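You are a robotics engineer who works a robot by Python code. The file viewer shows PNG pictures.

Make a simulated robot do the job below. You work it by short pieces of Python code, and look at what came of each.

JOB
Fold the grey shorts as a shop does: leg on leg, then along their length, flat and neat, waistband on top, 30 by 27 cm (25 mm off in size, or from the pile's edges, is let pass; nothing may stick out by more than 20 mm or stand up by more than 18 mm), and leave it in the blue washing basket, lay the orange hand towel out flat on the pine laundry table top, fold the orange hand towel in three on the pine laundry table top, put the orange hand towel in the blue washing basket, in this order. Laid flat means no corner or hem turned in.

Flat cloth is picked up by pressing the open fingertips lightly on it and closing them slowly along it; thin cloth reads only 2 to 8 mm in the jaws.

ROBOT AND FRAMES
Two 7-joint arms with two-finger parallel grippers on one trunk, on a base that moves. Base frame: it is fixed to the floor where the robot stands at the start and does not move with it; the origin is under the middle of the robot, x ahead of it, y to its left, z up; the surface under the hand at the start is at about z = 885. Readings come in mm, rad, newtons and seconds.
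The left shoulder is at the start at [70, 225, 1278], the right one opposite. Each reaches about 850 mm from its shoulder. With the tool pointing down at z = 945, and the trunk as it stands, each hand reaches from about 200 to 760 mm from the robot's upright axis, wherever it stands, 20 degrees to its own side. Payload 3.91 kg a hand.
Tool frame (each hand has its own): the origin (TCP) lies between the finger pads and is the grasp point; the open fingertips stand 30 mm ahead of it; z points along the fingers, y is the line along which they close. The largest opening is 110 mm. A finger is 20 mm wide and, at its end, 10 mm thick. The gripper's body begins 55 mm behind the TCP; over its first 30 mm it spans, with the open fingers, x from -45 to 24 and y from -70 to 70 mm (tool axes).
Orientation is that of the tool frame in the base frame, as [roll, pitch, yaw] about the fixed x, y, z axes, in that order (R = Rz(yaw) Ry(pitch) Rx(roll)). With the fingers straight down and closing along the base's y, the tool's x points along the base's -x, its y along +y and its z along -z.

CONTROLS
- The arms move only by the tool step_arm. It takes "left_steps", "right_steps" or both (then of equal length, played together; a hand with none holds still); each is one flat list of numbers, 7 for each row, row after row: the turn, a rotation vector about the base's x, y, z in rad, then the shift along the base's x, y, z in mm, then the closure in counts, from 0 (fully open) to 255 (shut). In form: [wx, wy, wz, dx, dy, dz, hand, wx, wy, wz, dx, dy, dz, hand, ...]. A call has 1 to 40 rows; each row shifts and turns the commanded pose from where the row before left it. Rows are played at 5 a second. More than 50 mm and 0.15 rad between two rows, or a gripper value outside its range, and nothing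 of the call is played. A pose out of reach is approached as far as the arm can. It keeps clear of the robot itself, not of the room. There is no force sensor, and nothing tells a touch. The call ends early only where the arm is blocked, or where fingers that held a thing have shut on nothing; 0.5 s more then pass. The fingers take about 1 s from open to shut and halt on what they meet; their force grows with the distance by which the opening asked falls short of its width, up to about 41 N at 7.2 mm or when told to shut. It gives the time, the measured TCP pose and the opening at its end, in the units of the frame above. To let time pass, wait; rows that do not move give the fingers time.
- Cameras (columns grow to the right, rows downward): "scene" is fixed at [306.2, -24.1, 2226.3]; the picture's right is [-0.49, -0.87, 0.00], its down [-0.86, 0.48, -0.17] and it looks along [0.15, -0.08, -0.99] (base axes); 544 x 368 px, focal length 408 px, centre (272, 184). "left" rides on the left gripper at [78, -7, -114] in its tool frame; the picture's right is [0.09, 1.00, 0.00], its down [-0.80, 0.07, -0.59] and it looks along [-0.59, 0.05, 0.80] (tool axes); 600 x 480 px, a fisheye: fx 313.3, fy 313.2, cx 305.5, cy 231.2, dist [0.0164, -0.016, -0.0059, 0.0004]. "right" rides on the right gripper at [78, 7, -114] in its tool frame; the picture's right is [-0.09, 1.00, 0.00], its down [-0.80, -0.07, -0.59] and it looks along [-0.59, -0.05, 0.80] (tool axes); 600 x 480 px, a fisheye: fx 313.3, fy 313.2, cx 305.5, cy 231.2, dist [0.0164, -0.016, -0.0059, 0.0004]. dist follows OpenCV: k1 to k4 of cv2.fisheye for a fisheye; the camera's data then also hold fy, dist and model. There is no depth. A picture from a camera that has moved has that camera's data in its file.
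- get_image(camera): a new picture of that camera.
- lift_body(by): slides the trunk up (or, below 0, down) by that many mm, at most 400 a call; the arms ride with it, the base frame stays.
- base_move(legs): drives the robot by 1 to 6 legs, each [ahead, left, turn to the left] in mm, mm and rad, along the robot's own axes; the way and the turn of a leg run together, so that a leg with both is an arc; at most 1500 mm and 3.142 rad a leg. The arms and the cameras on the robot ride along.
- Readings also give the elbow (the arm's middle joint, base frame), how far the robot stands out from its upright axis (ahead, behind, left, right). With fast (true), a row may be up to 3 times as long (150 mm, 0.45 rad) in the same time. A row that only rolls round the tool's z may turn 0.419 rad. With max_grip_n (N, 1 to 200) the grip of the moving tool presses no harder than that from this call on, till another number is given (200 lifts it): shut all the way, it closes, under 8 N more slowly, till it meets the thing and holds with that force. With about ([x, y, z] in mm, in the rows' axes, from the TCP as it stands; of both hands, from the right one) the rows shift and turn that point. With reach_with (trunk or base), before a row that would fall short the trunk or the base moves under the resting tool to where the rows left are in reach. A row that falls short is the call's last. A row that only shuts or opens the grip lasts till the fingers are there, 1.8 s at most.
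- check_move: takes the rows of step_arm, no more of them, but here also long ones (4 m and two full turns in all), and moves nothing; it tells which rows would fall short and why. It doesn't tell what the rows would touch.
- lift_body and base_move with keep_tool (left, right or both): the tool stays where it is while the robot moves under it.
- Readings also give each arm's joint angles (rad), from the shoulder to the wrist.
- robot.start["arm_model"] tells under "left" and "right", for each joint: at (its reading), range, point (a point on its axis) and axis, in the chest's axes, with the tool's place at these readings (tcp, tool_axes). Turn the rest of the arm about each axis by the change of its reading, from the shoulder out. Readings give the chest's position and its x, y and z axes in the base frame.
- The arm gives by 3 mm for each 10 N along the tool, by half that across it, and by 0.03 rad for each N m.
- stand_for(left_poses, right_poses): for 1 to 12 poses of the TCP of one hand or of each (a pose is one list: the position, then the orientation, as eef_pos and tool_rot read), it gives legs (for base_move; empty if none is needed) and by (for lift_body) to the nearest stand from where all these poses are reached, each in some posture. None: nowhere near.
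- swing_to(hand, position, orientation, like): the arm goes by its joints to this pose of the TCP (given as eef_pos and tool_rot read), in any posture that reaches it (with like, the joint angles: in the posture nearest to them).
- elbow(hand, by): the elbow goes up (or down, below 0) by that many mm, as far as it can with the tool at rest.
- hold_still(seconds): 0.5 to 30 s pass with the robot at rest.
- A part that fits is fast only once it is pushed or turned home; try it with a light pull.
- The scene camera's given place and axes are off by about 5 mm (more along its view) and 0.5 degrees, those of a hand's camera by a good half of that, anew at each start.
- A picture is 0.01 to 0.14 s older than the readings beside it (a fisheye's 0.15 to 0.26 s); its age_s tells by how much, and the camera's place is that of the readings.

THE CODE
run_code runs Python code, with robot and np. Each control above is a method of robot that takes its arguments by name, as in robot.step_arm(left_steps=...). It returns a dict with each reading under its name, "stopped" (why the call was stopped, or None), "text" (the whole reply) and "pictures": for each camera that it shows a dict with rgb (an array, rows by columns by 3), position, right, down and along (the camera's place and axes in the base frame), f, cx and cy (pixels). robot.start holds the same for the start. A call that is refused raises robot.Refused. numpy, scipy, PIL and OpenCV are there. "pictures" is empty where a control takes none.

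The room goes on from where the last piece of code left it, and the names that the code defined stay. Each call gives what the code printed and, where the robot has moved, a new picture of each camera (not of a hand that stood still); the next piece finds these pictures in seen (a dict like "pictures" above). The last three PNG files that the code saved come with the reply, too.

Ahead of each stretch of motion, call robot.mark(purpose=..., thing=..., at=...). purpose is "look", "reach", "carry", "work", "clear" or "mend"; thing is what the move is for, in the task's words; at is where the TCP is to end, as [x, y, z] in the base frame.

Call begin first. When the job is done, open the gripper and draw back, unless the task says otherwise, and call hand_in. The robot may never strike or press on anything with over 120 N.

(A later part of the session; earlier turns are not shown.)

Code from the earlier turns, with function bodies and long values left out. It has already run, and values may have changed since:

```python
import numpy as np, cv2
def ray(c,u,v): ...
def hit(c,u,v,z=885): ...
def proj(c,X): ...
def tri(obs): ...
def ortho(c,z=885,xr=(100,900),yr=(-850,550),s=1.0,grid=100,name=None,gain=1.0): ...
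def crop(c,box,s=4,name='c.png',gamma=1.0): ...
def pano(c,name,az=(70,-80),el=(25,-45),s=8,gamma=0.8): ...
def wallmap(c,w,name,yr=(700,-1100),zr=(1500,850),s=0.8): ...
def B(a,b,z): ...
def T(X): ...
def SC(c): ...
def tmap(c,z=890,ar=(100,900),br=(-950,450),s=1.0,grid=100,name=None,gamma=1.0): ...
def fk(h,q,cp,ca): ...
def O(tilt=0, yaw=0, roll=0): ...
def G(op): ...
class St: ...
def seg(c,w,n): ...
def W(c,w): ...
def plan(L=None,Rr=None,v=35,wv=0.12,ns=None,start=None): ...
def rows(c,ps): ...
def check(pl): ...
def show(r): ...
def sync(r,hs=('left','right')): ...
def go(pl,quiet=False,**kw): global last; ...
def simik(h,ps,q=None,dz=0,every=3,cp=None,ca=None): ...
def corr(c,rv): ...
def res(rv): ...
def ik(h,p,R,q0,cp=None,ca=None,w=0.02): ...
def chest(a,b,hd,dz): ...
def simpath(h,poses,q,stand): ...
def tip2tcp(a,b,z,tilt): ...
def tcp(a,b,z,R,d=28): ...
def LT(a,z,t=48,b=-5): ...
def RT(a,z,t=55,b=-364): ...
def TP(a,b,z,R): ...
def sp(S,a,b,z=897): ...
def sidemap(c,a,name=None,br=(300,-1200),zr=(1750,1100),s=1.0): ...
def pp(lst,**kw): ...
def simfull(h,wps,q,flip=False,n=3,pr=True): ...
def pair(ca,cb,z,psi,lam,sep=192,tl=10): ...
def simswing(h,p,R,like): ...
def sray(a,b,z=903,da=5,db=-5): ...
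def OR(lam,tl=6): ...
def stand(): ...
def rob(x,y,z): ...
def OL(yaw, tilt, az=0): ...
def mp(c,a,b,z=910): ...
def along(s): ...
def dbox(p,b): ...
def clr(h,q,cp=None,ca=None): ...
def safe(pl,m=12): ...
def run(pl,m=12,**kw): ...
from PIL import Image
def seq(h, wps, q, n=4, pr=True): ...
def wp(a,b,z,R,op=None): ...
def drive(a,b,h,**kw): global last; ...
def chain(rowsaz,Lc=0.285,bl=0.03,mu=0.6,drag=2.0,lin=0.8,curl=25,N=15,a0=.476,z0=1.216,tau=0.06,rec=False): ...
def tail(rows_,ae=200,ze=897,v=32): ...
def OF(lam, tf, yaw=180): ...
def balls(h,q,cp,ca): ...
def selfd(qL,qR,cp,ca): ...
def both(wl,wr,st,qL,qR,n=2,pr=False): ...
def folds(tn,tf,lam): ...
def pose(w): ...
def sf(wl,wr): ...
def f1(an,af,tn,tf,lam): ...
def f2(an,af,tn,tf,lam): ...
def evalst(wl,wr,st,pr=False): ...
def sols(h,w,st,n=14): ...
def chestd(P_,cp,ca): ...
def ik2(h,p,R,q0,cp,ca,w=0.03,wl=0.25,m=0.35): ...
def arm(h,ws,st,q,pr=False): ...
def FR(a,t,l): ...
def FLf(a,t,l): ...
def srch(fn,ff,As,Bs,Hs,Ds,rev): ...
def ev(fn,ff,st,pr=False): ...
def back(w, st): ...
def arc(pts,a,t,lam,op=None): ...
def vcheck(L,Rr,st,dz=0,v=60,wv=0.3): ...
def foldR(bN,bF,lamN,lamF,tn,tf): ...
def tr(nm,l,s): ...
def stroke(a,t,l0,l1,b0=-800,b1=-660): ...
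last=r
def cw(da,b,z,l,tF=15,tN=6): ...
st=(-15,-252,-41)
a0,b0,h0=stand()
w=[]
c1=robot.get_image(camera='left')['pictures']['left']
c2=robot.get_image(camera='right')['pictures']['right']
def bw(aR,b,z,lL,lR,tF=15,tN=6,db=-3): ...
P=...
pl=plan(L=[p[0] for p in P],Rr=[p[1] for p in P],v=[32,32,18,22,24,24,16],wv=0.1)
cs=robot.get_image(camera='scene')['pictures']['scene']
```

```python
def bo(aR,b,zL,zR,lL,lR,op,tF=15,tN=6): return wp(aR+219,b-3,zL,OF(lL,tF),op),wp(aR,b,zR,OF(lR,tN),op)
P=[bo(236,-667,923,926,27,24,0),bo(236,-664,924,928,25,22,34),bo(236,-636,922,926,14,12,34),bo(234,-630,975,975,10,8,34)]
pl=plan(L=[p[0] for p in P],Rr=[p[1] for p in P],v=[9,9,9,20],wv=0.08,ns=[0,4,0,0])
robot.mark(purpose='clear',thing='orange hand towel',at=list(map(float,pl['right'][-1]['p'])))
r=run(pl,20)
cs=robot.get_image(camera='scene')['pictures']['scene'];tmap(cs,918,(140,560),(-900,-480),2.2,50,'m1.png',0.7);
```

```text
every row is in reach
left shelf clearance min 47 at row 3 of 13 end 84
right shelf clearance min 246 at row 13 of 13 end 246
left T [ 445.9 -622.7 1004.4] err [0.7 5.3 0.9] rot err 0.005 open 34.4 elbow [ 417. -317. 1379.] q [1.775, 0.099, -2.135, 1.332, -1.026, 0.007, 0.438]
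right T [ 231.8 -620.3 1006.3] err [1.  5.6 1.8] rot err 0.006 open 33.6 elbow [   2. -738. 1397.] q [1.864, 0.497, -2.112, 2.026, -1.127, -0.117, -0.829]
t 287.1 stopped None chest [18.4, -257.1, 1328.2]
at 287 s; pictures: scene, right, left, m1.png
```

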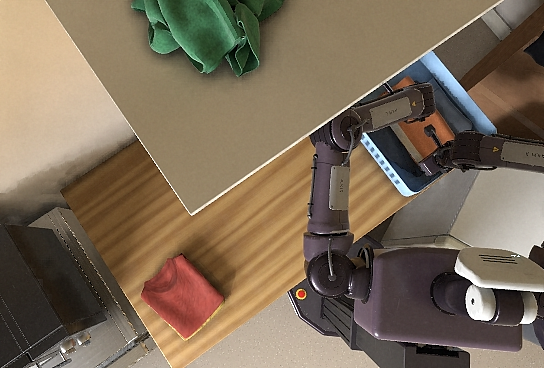

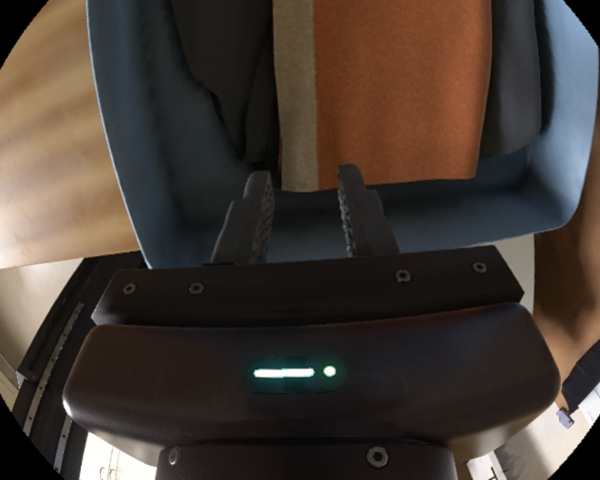

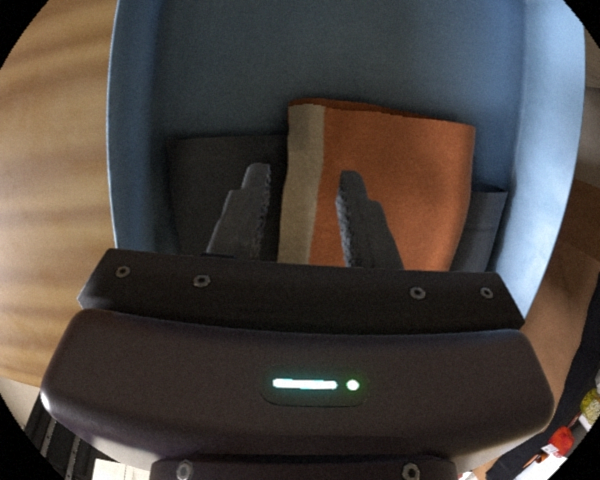

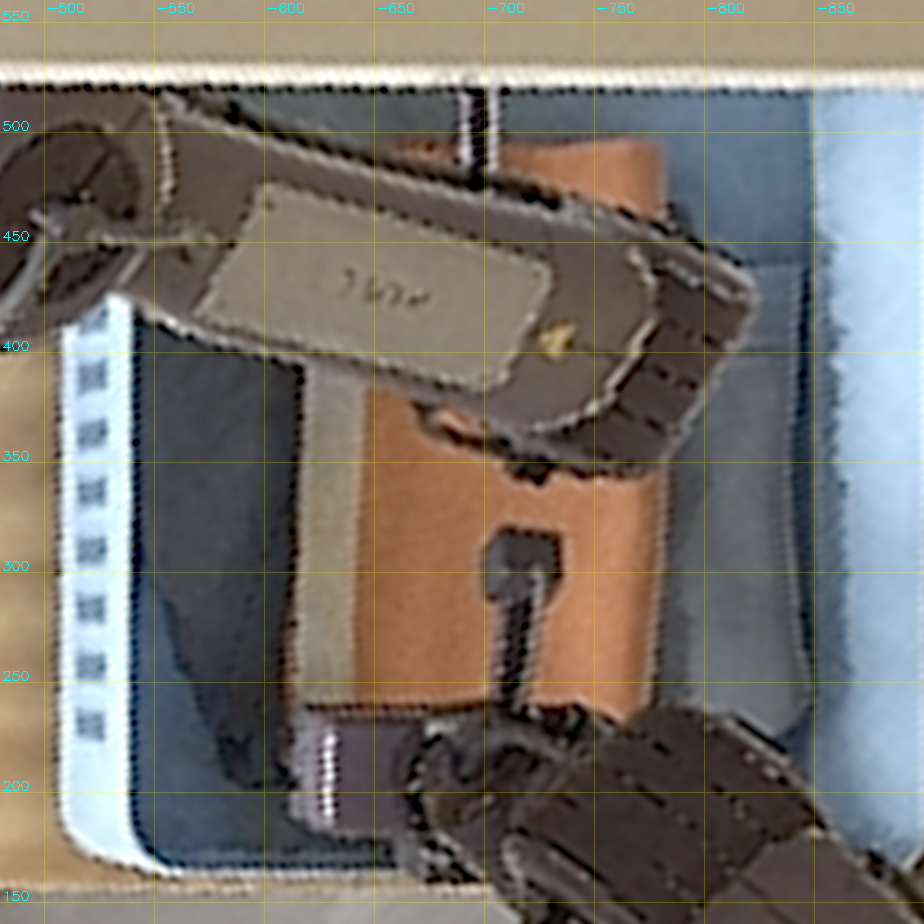

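```python
L=[wp(440,-560,1030,OF(8,15),60),wp(390,-270,1060,OF(0,12,172),108)];Rr=[wp(226,-600,1030,OF(5,4),60),wp(175,-455,1075,OF(-6,0,165),108)]
pl=plan(L=L,Rr=Rr,v=[30,40])
robot.mark(purpose='clear',thing='orange hand towel',at=list(map(float,pl['left'][-1]['p'])))
r=run(pl,20)
cs=robot.get_image(camera='scene')['pictures']['scene'];tmap(cs,918,(140,560),(-900,-480),2.2,50,'m1.png',0.7);
Image.fromarray(np.hstack([robot.start['pictures']['scene']['rgb'],cs['rgb']])).resize((1632,552),Image.BICUBIC).save('s.png')
```

```text
left hand would fall short: row 12 (row 12: joint 4, 5 at its end (1 is at the shoulder); short by 31.0 mm and 0.017 rad; the last pose is in reach with the trunk moved by 100.0 mm; with reach_with the robot looks for a place from which the rows are in reach)
left shelf clearance min 67 at row 5 of 12 end 71
right shelf clearance min 225 at row 4 of 12 end 257
NOT PLAYED
at 287 s; pictures: scene, m1.png, s.png
```

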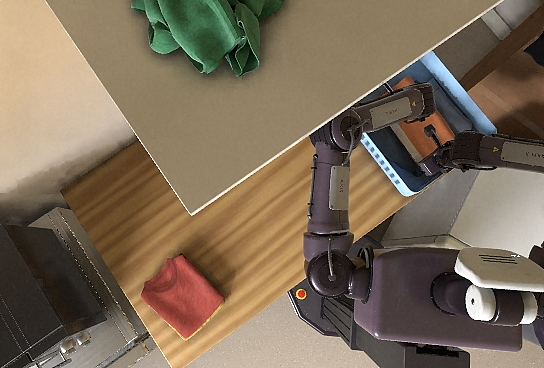

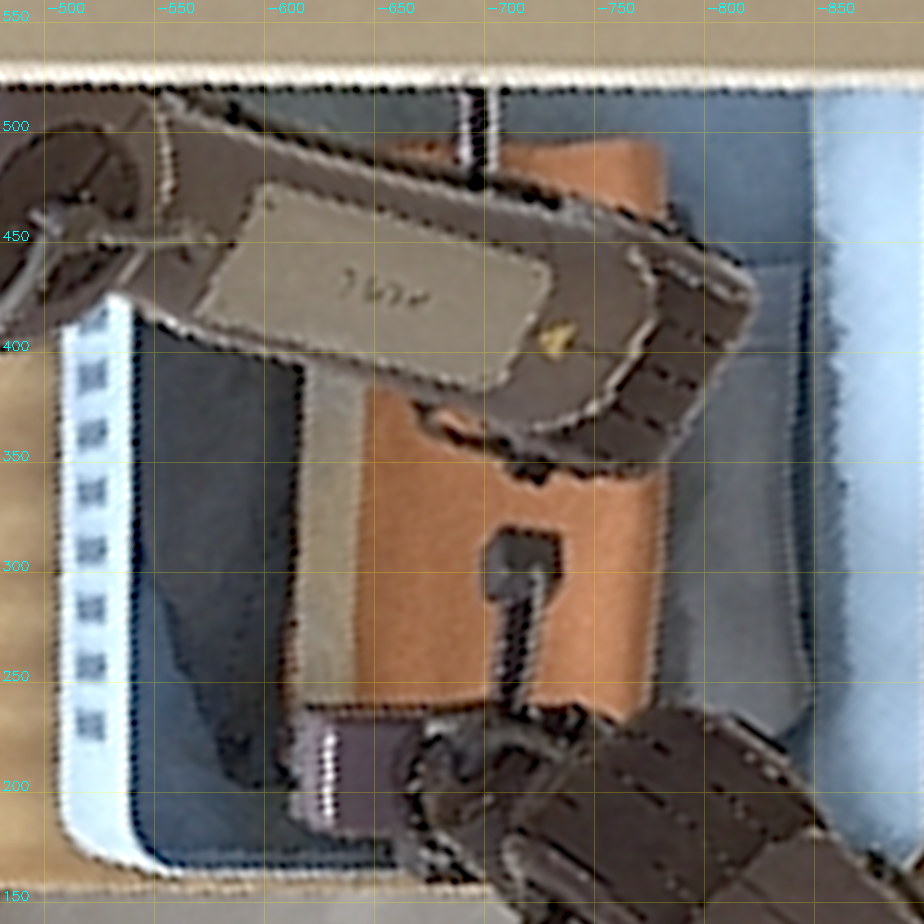

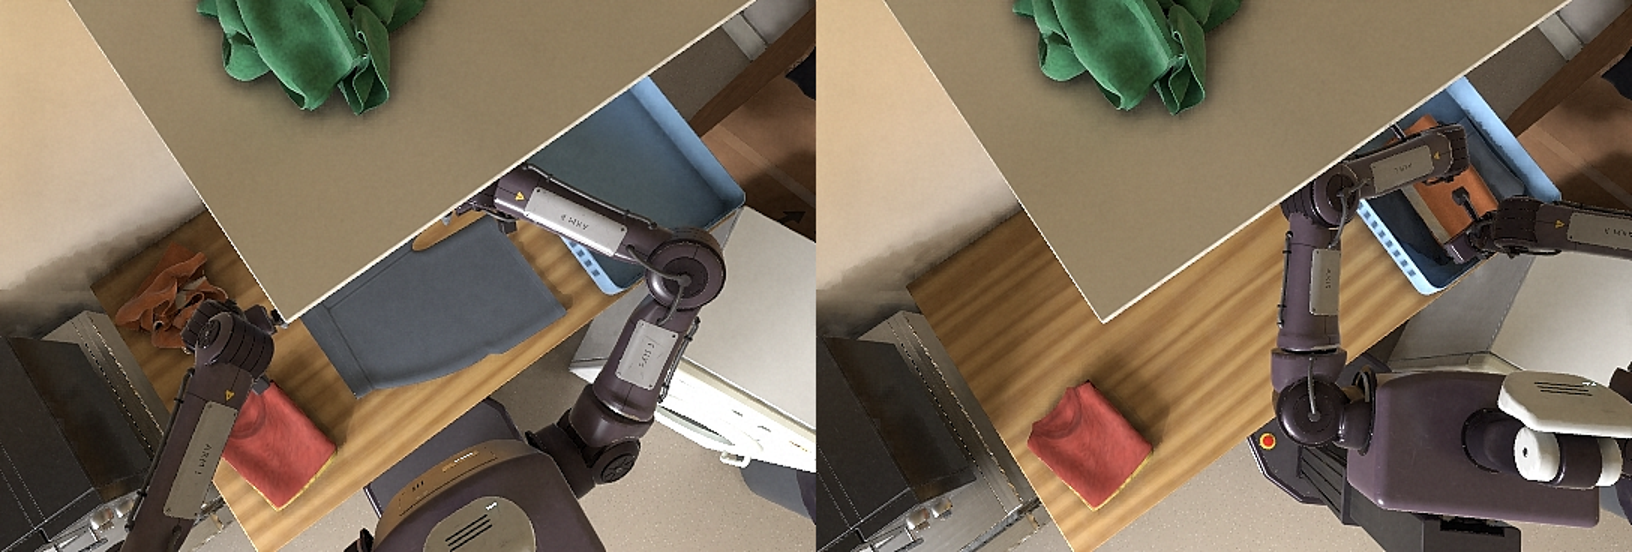

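```python
L=[wp(440,-560,1030,OF(8,15),60),wp(405,-350,1055,OF(4,12,174),108)];Rr=[wp(226,-600,1030,OF(5,4),60),wp(178,-460,1070,OF(-6,0,168),108)]
pl=plan(L=L,Rr=Rr,v=[30,36])
robot.mark(purpose='clear',thing='orange hand towel',at=list(map(float,pl['left'][-1]['p'])))
r=run(pl,20)
cs=robot.get_image(camera='scene')['pictures']['scene'];tmap(cs,918,(140,560),(-900,-480),2.2,50,'m1.png',0.7);
```

```text
every row is in reach
left shelf clearance min 66 at row 6 of 10 end 69
right shelf clearance min 225 at row 4 of 10 end 254
left T [ 400.  -342.  1085.3] err [1.2 6.  1. ] rot err 0.006 open 108.0 elbow [ 462.  -79. 1437.] q [2.183, 0.885, -2.166, 2.407, -1.283, -0.042, 0.49]
right T [ 180.5 -456.2 1101.3] err [2.5 7.  1.5] rot err 0.007 open 107.6 elbow [  25. -717. 1428.] q [1.937, 0.394, -1.74, 2.313, -1.229, 0.267, -0.147]
t 290.4 stopped None chest [18.3, -254.9, 1329.1]
at 290 s; pictures: scene, right, left, m1.png
```

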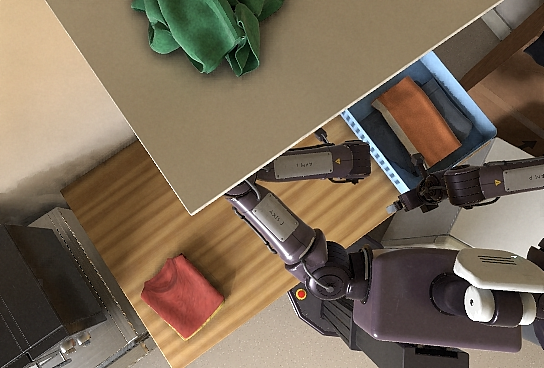

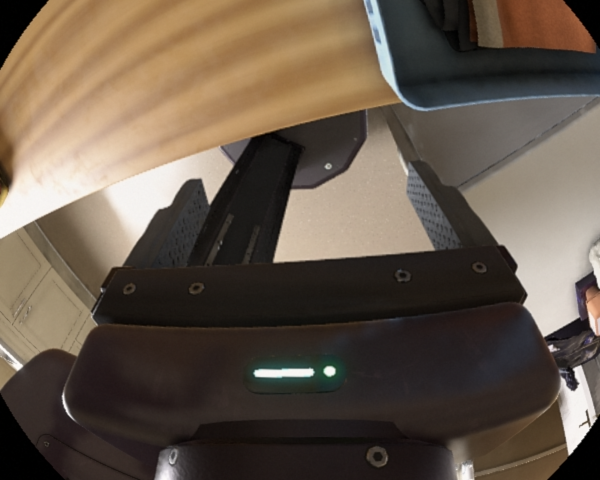

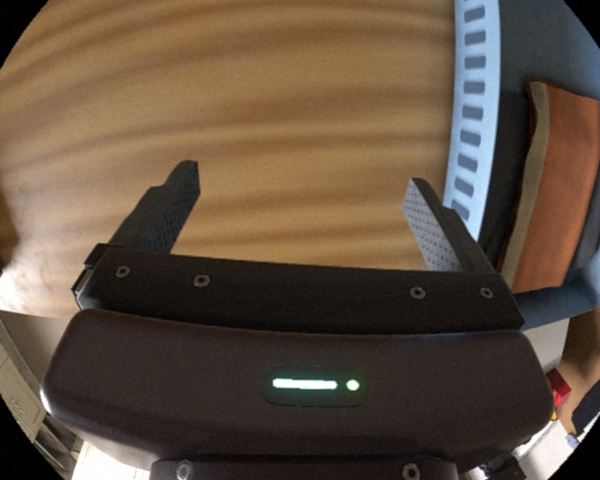

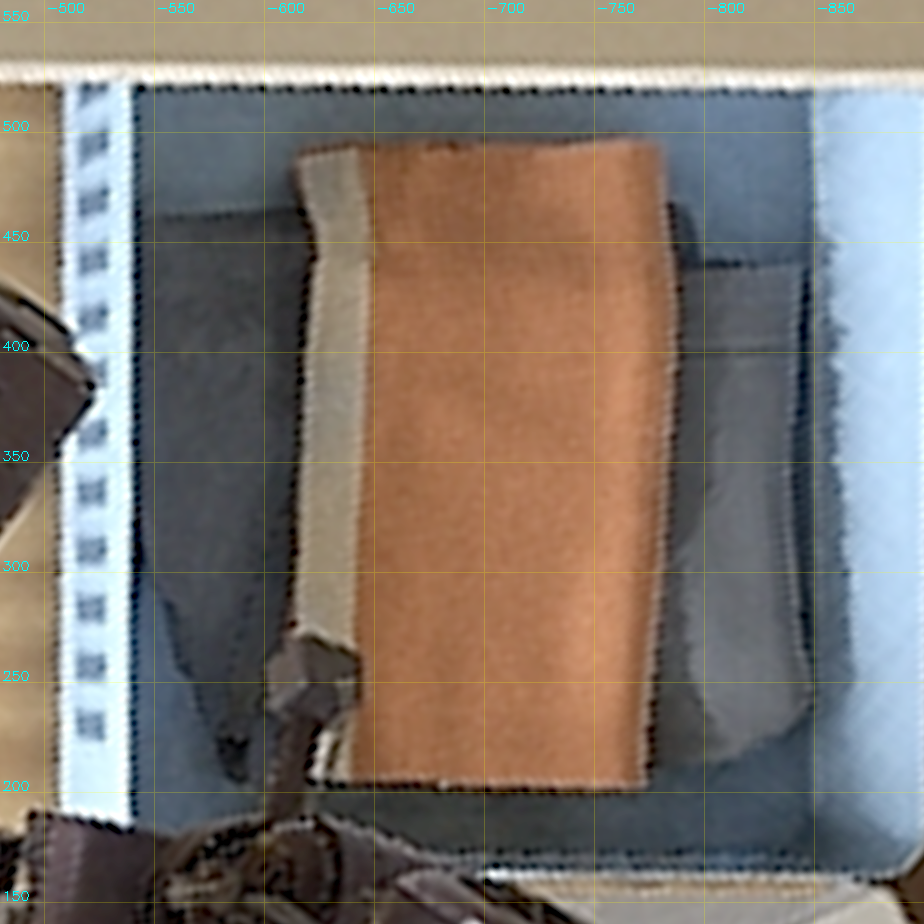

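```python
s0=robot.start['pictures']
a=tmap(s0['left'],888,(120,900),(-520,200),1.0,50);b=tmap(s0['right'],888,(120,900),(-520,200),1.0,50)
Image.fromarray(np.hstack([a,b])).save('m2.png')
tmap(s0['scene'],888,(120,580),(-560,200),1.6,50,'m1.png')
tmap(c1,905,(180,560),(-900,-520),2.6,20,'l.png',0.5)
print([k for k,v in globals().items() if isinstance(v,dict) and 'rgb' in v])
```

```text
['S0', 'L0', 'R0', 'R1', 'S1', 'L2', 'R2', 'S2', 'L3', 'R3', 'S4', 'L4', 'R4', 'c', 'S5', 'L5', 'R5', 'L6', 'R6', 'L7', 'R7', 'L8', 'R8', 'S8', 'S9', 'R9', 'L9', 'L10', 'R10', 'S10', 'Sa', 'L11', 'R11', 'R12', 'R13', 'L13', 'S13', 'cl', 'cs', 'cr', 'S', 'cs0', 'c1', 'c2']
at 290 s; pictures: m2.png, m1.png, l.png
```

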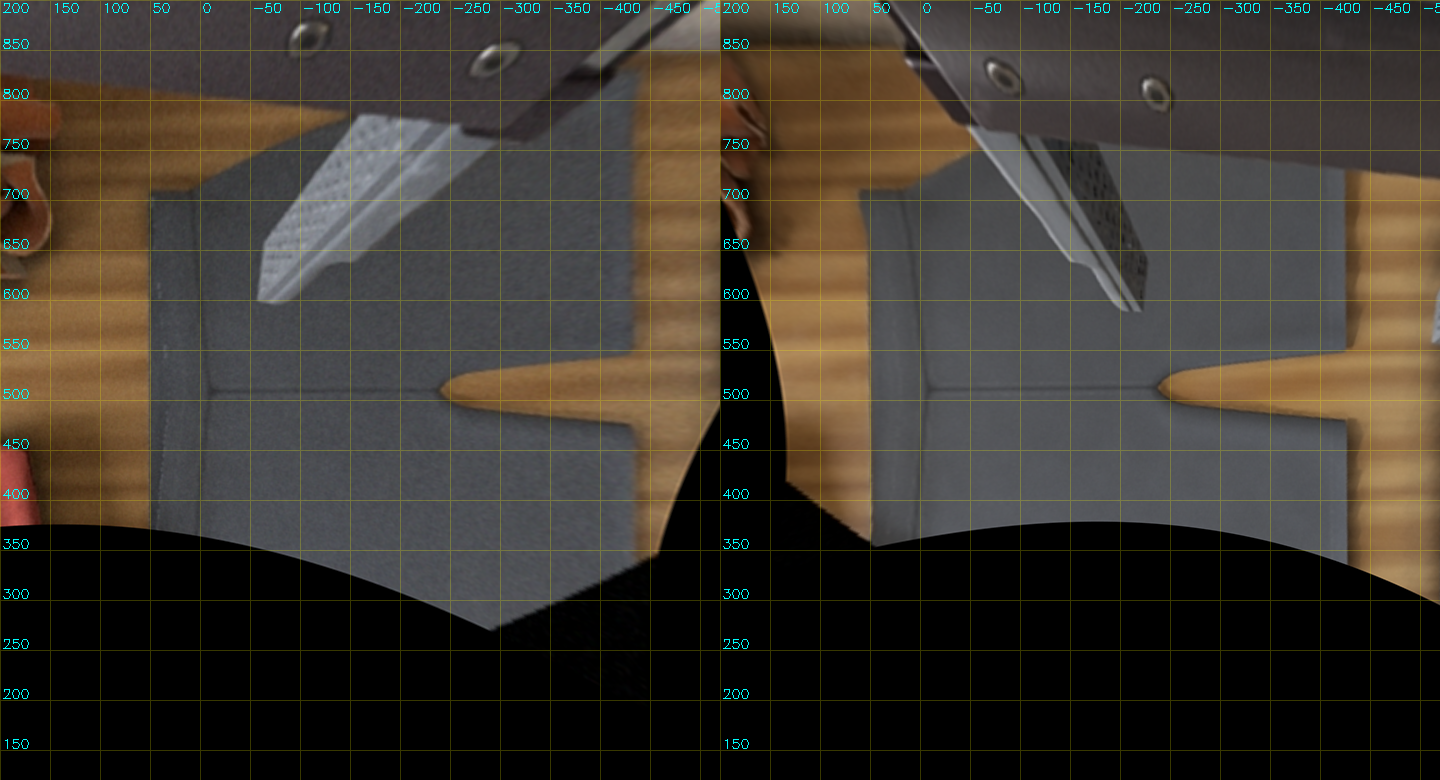

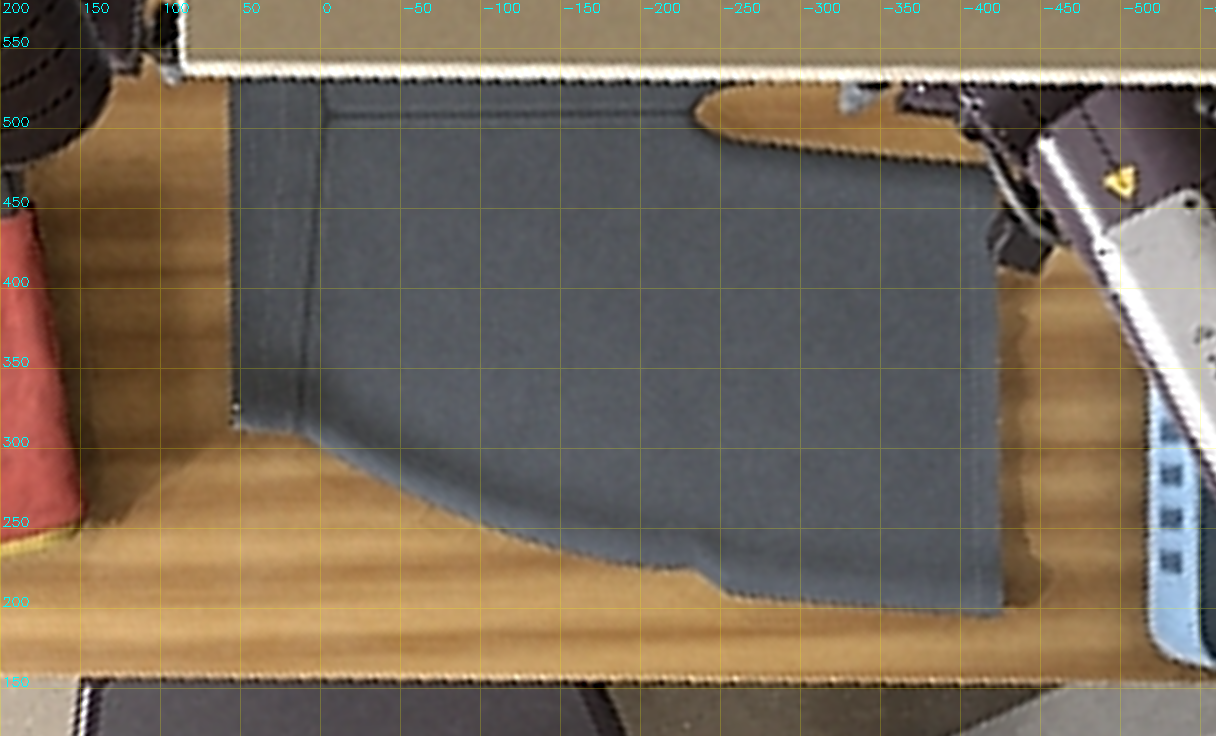

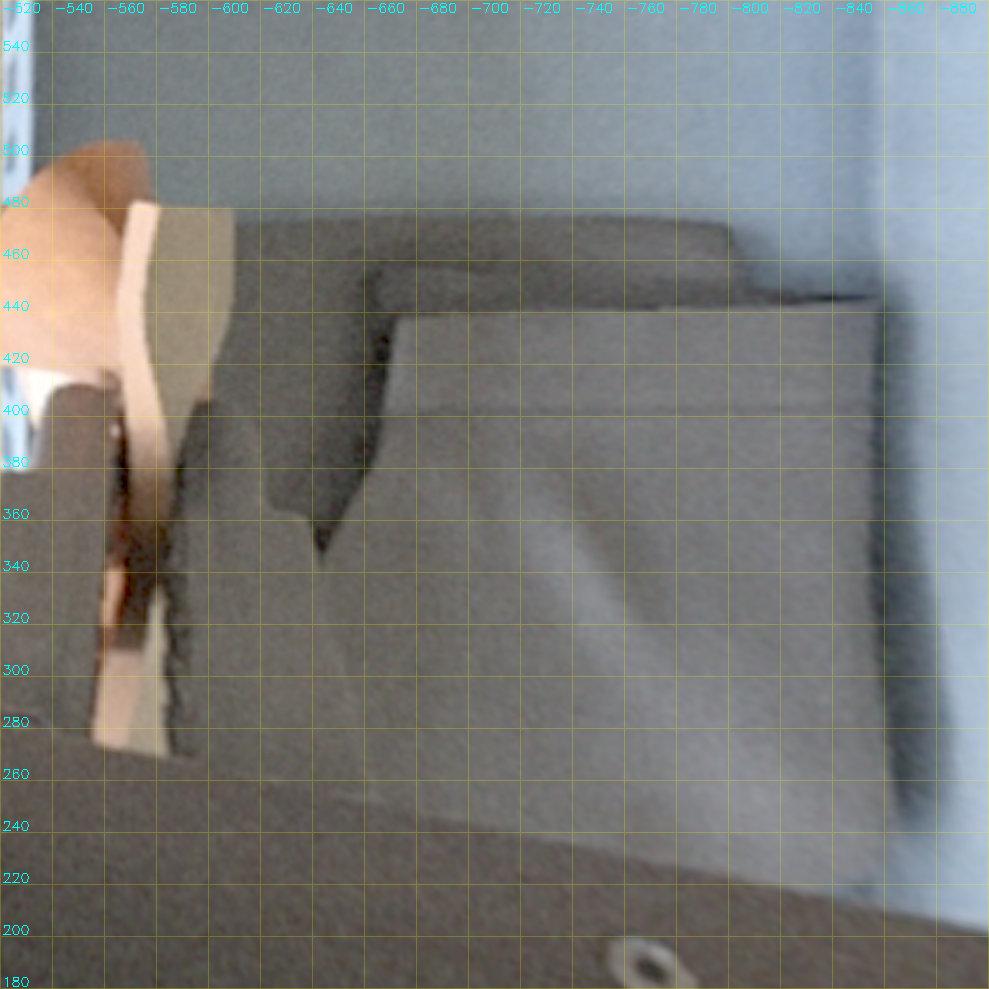

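Request:
hand_in()

```text
Handed in.
```

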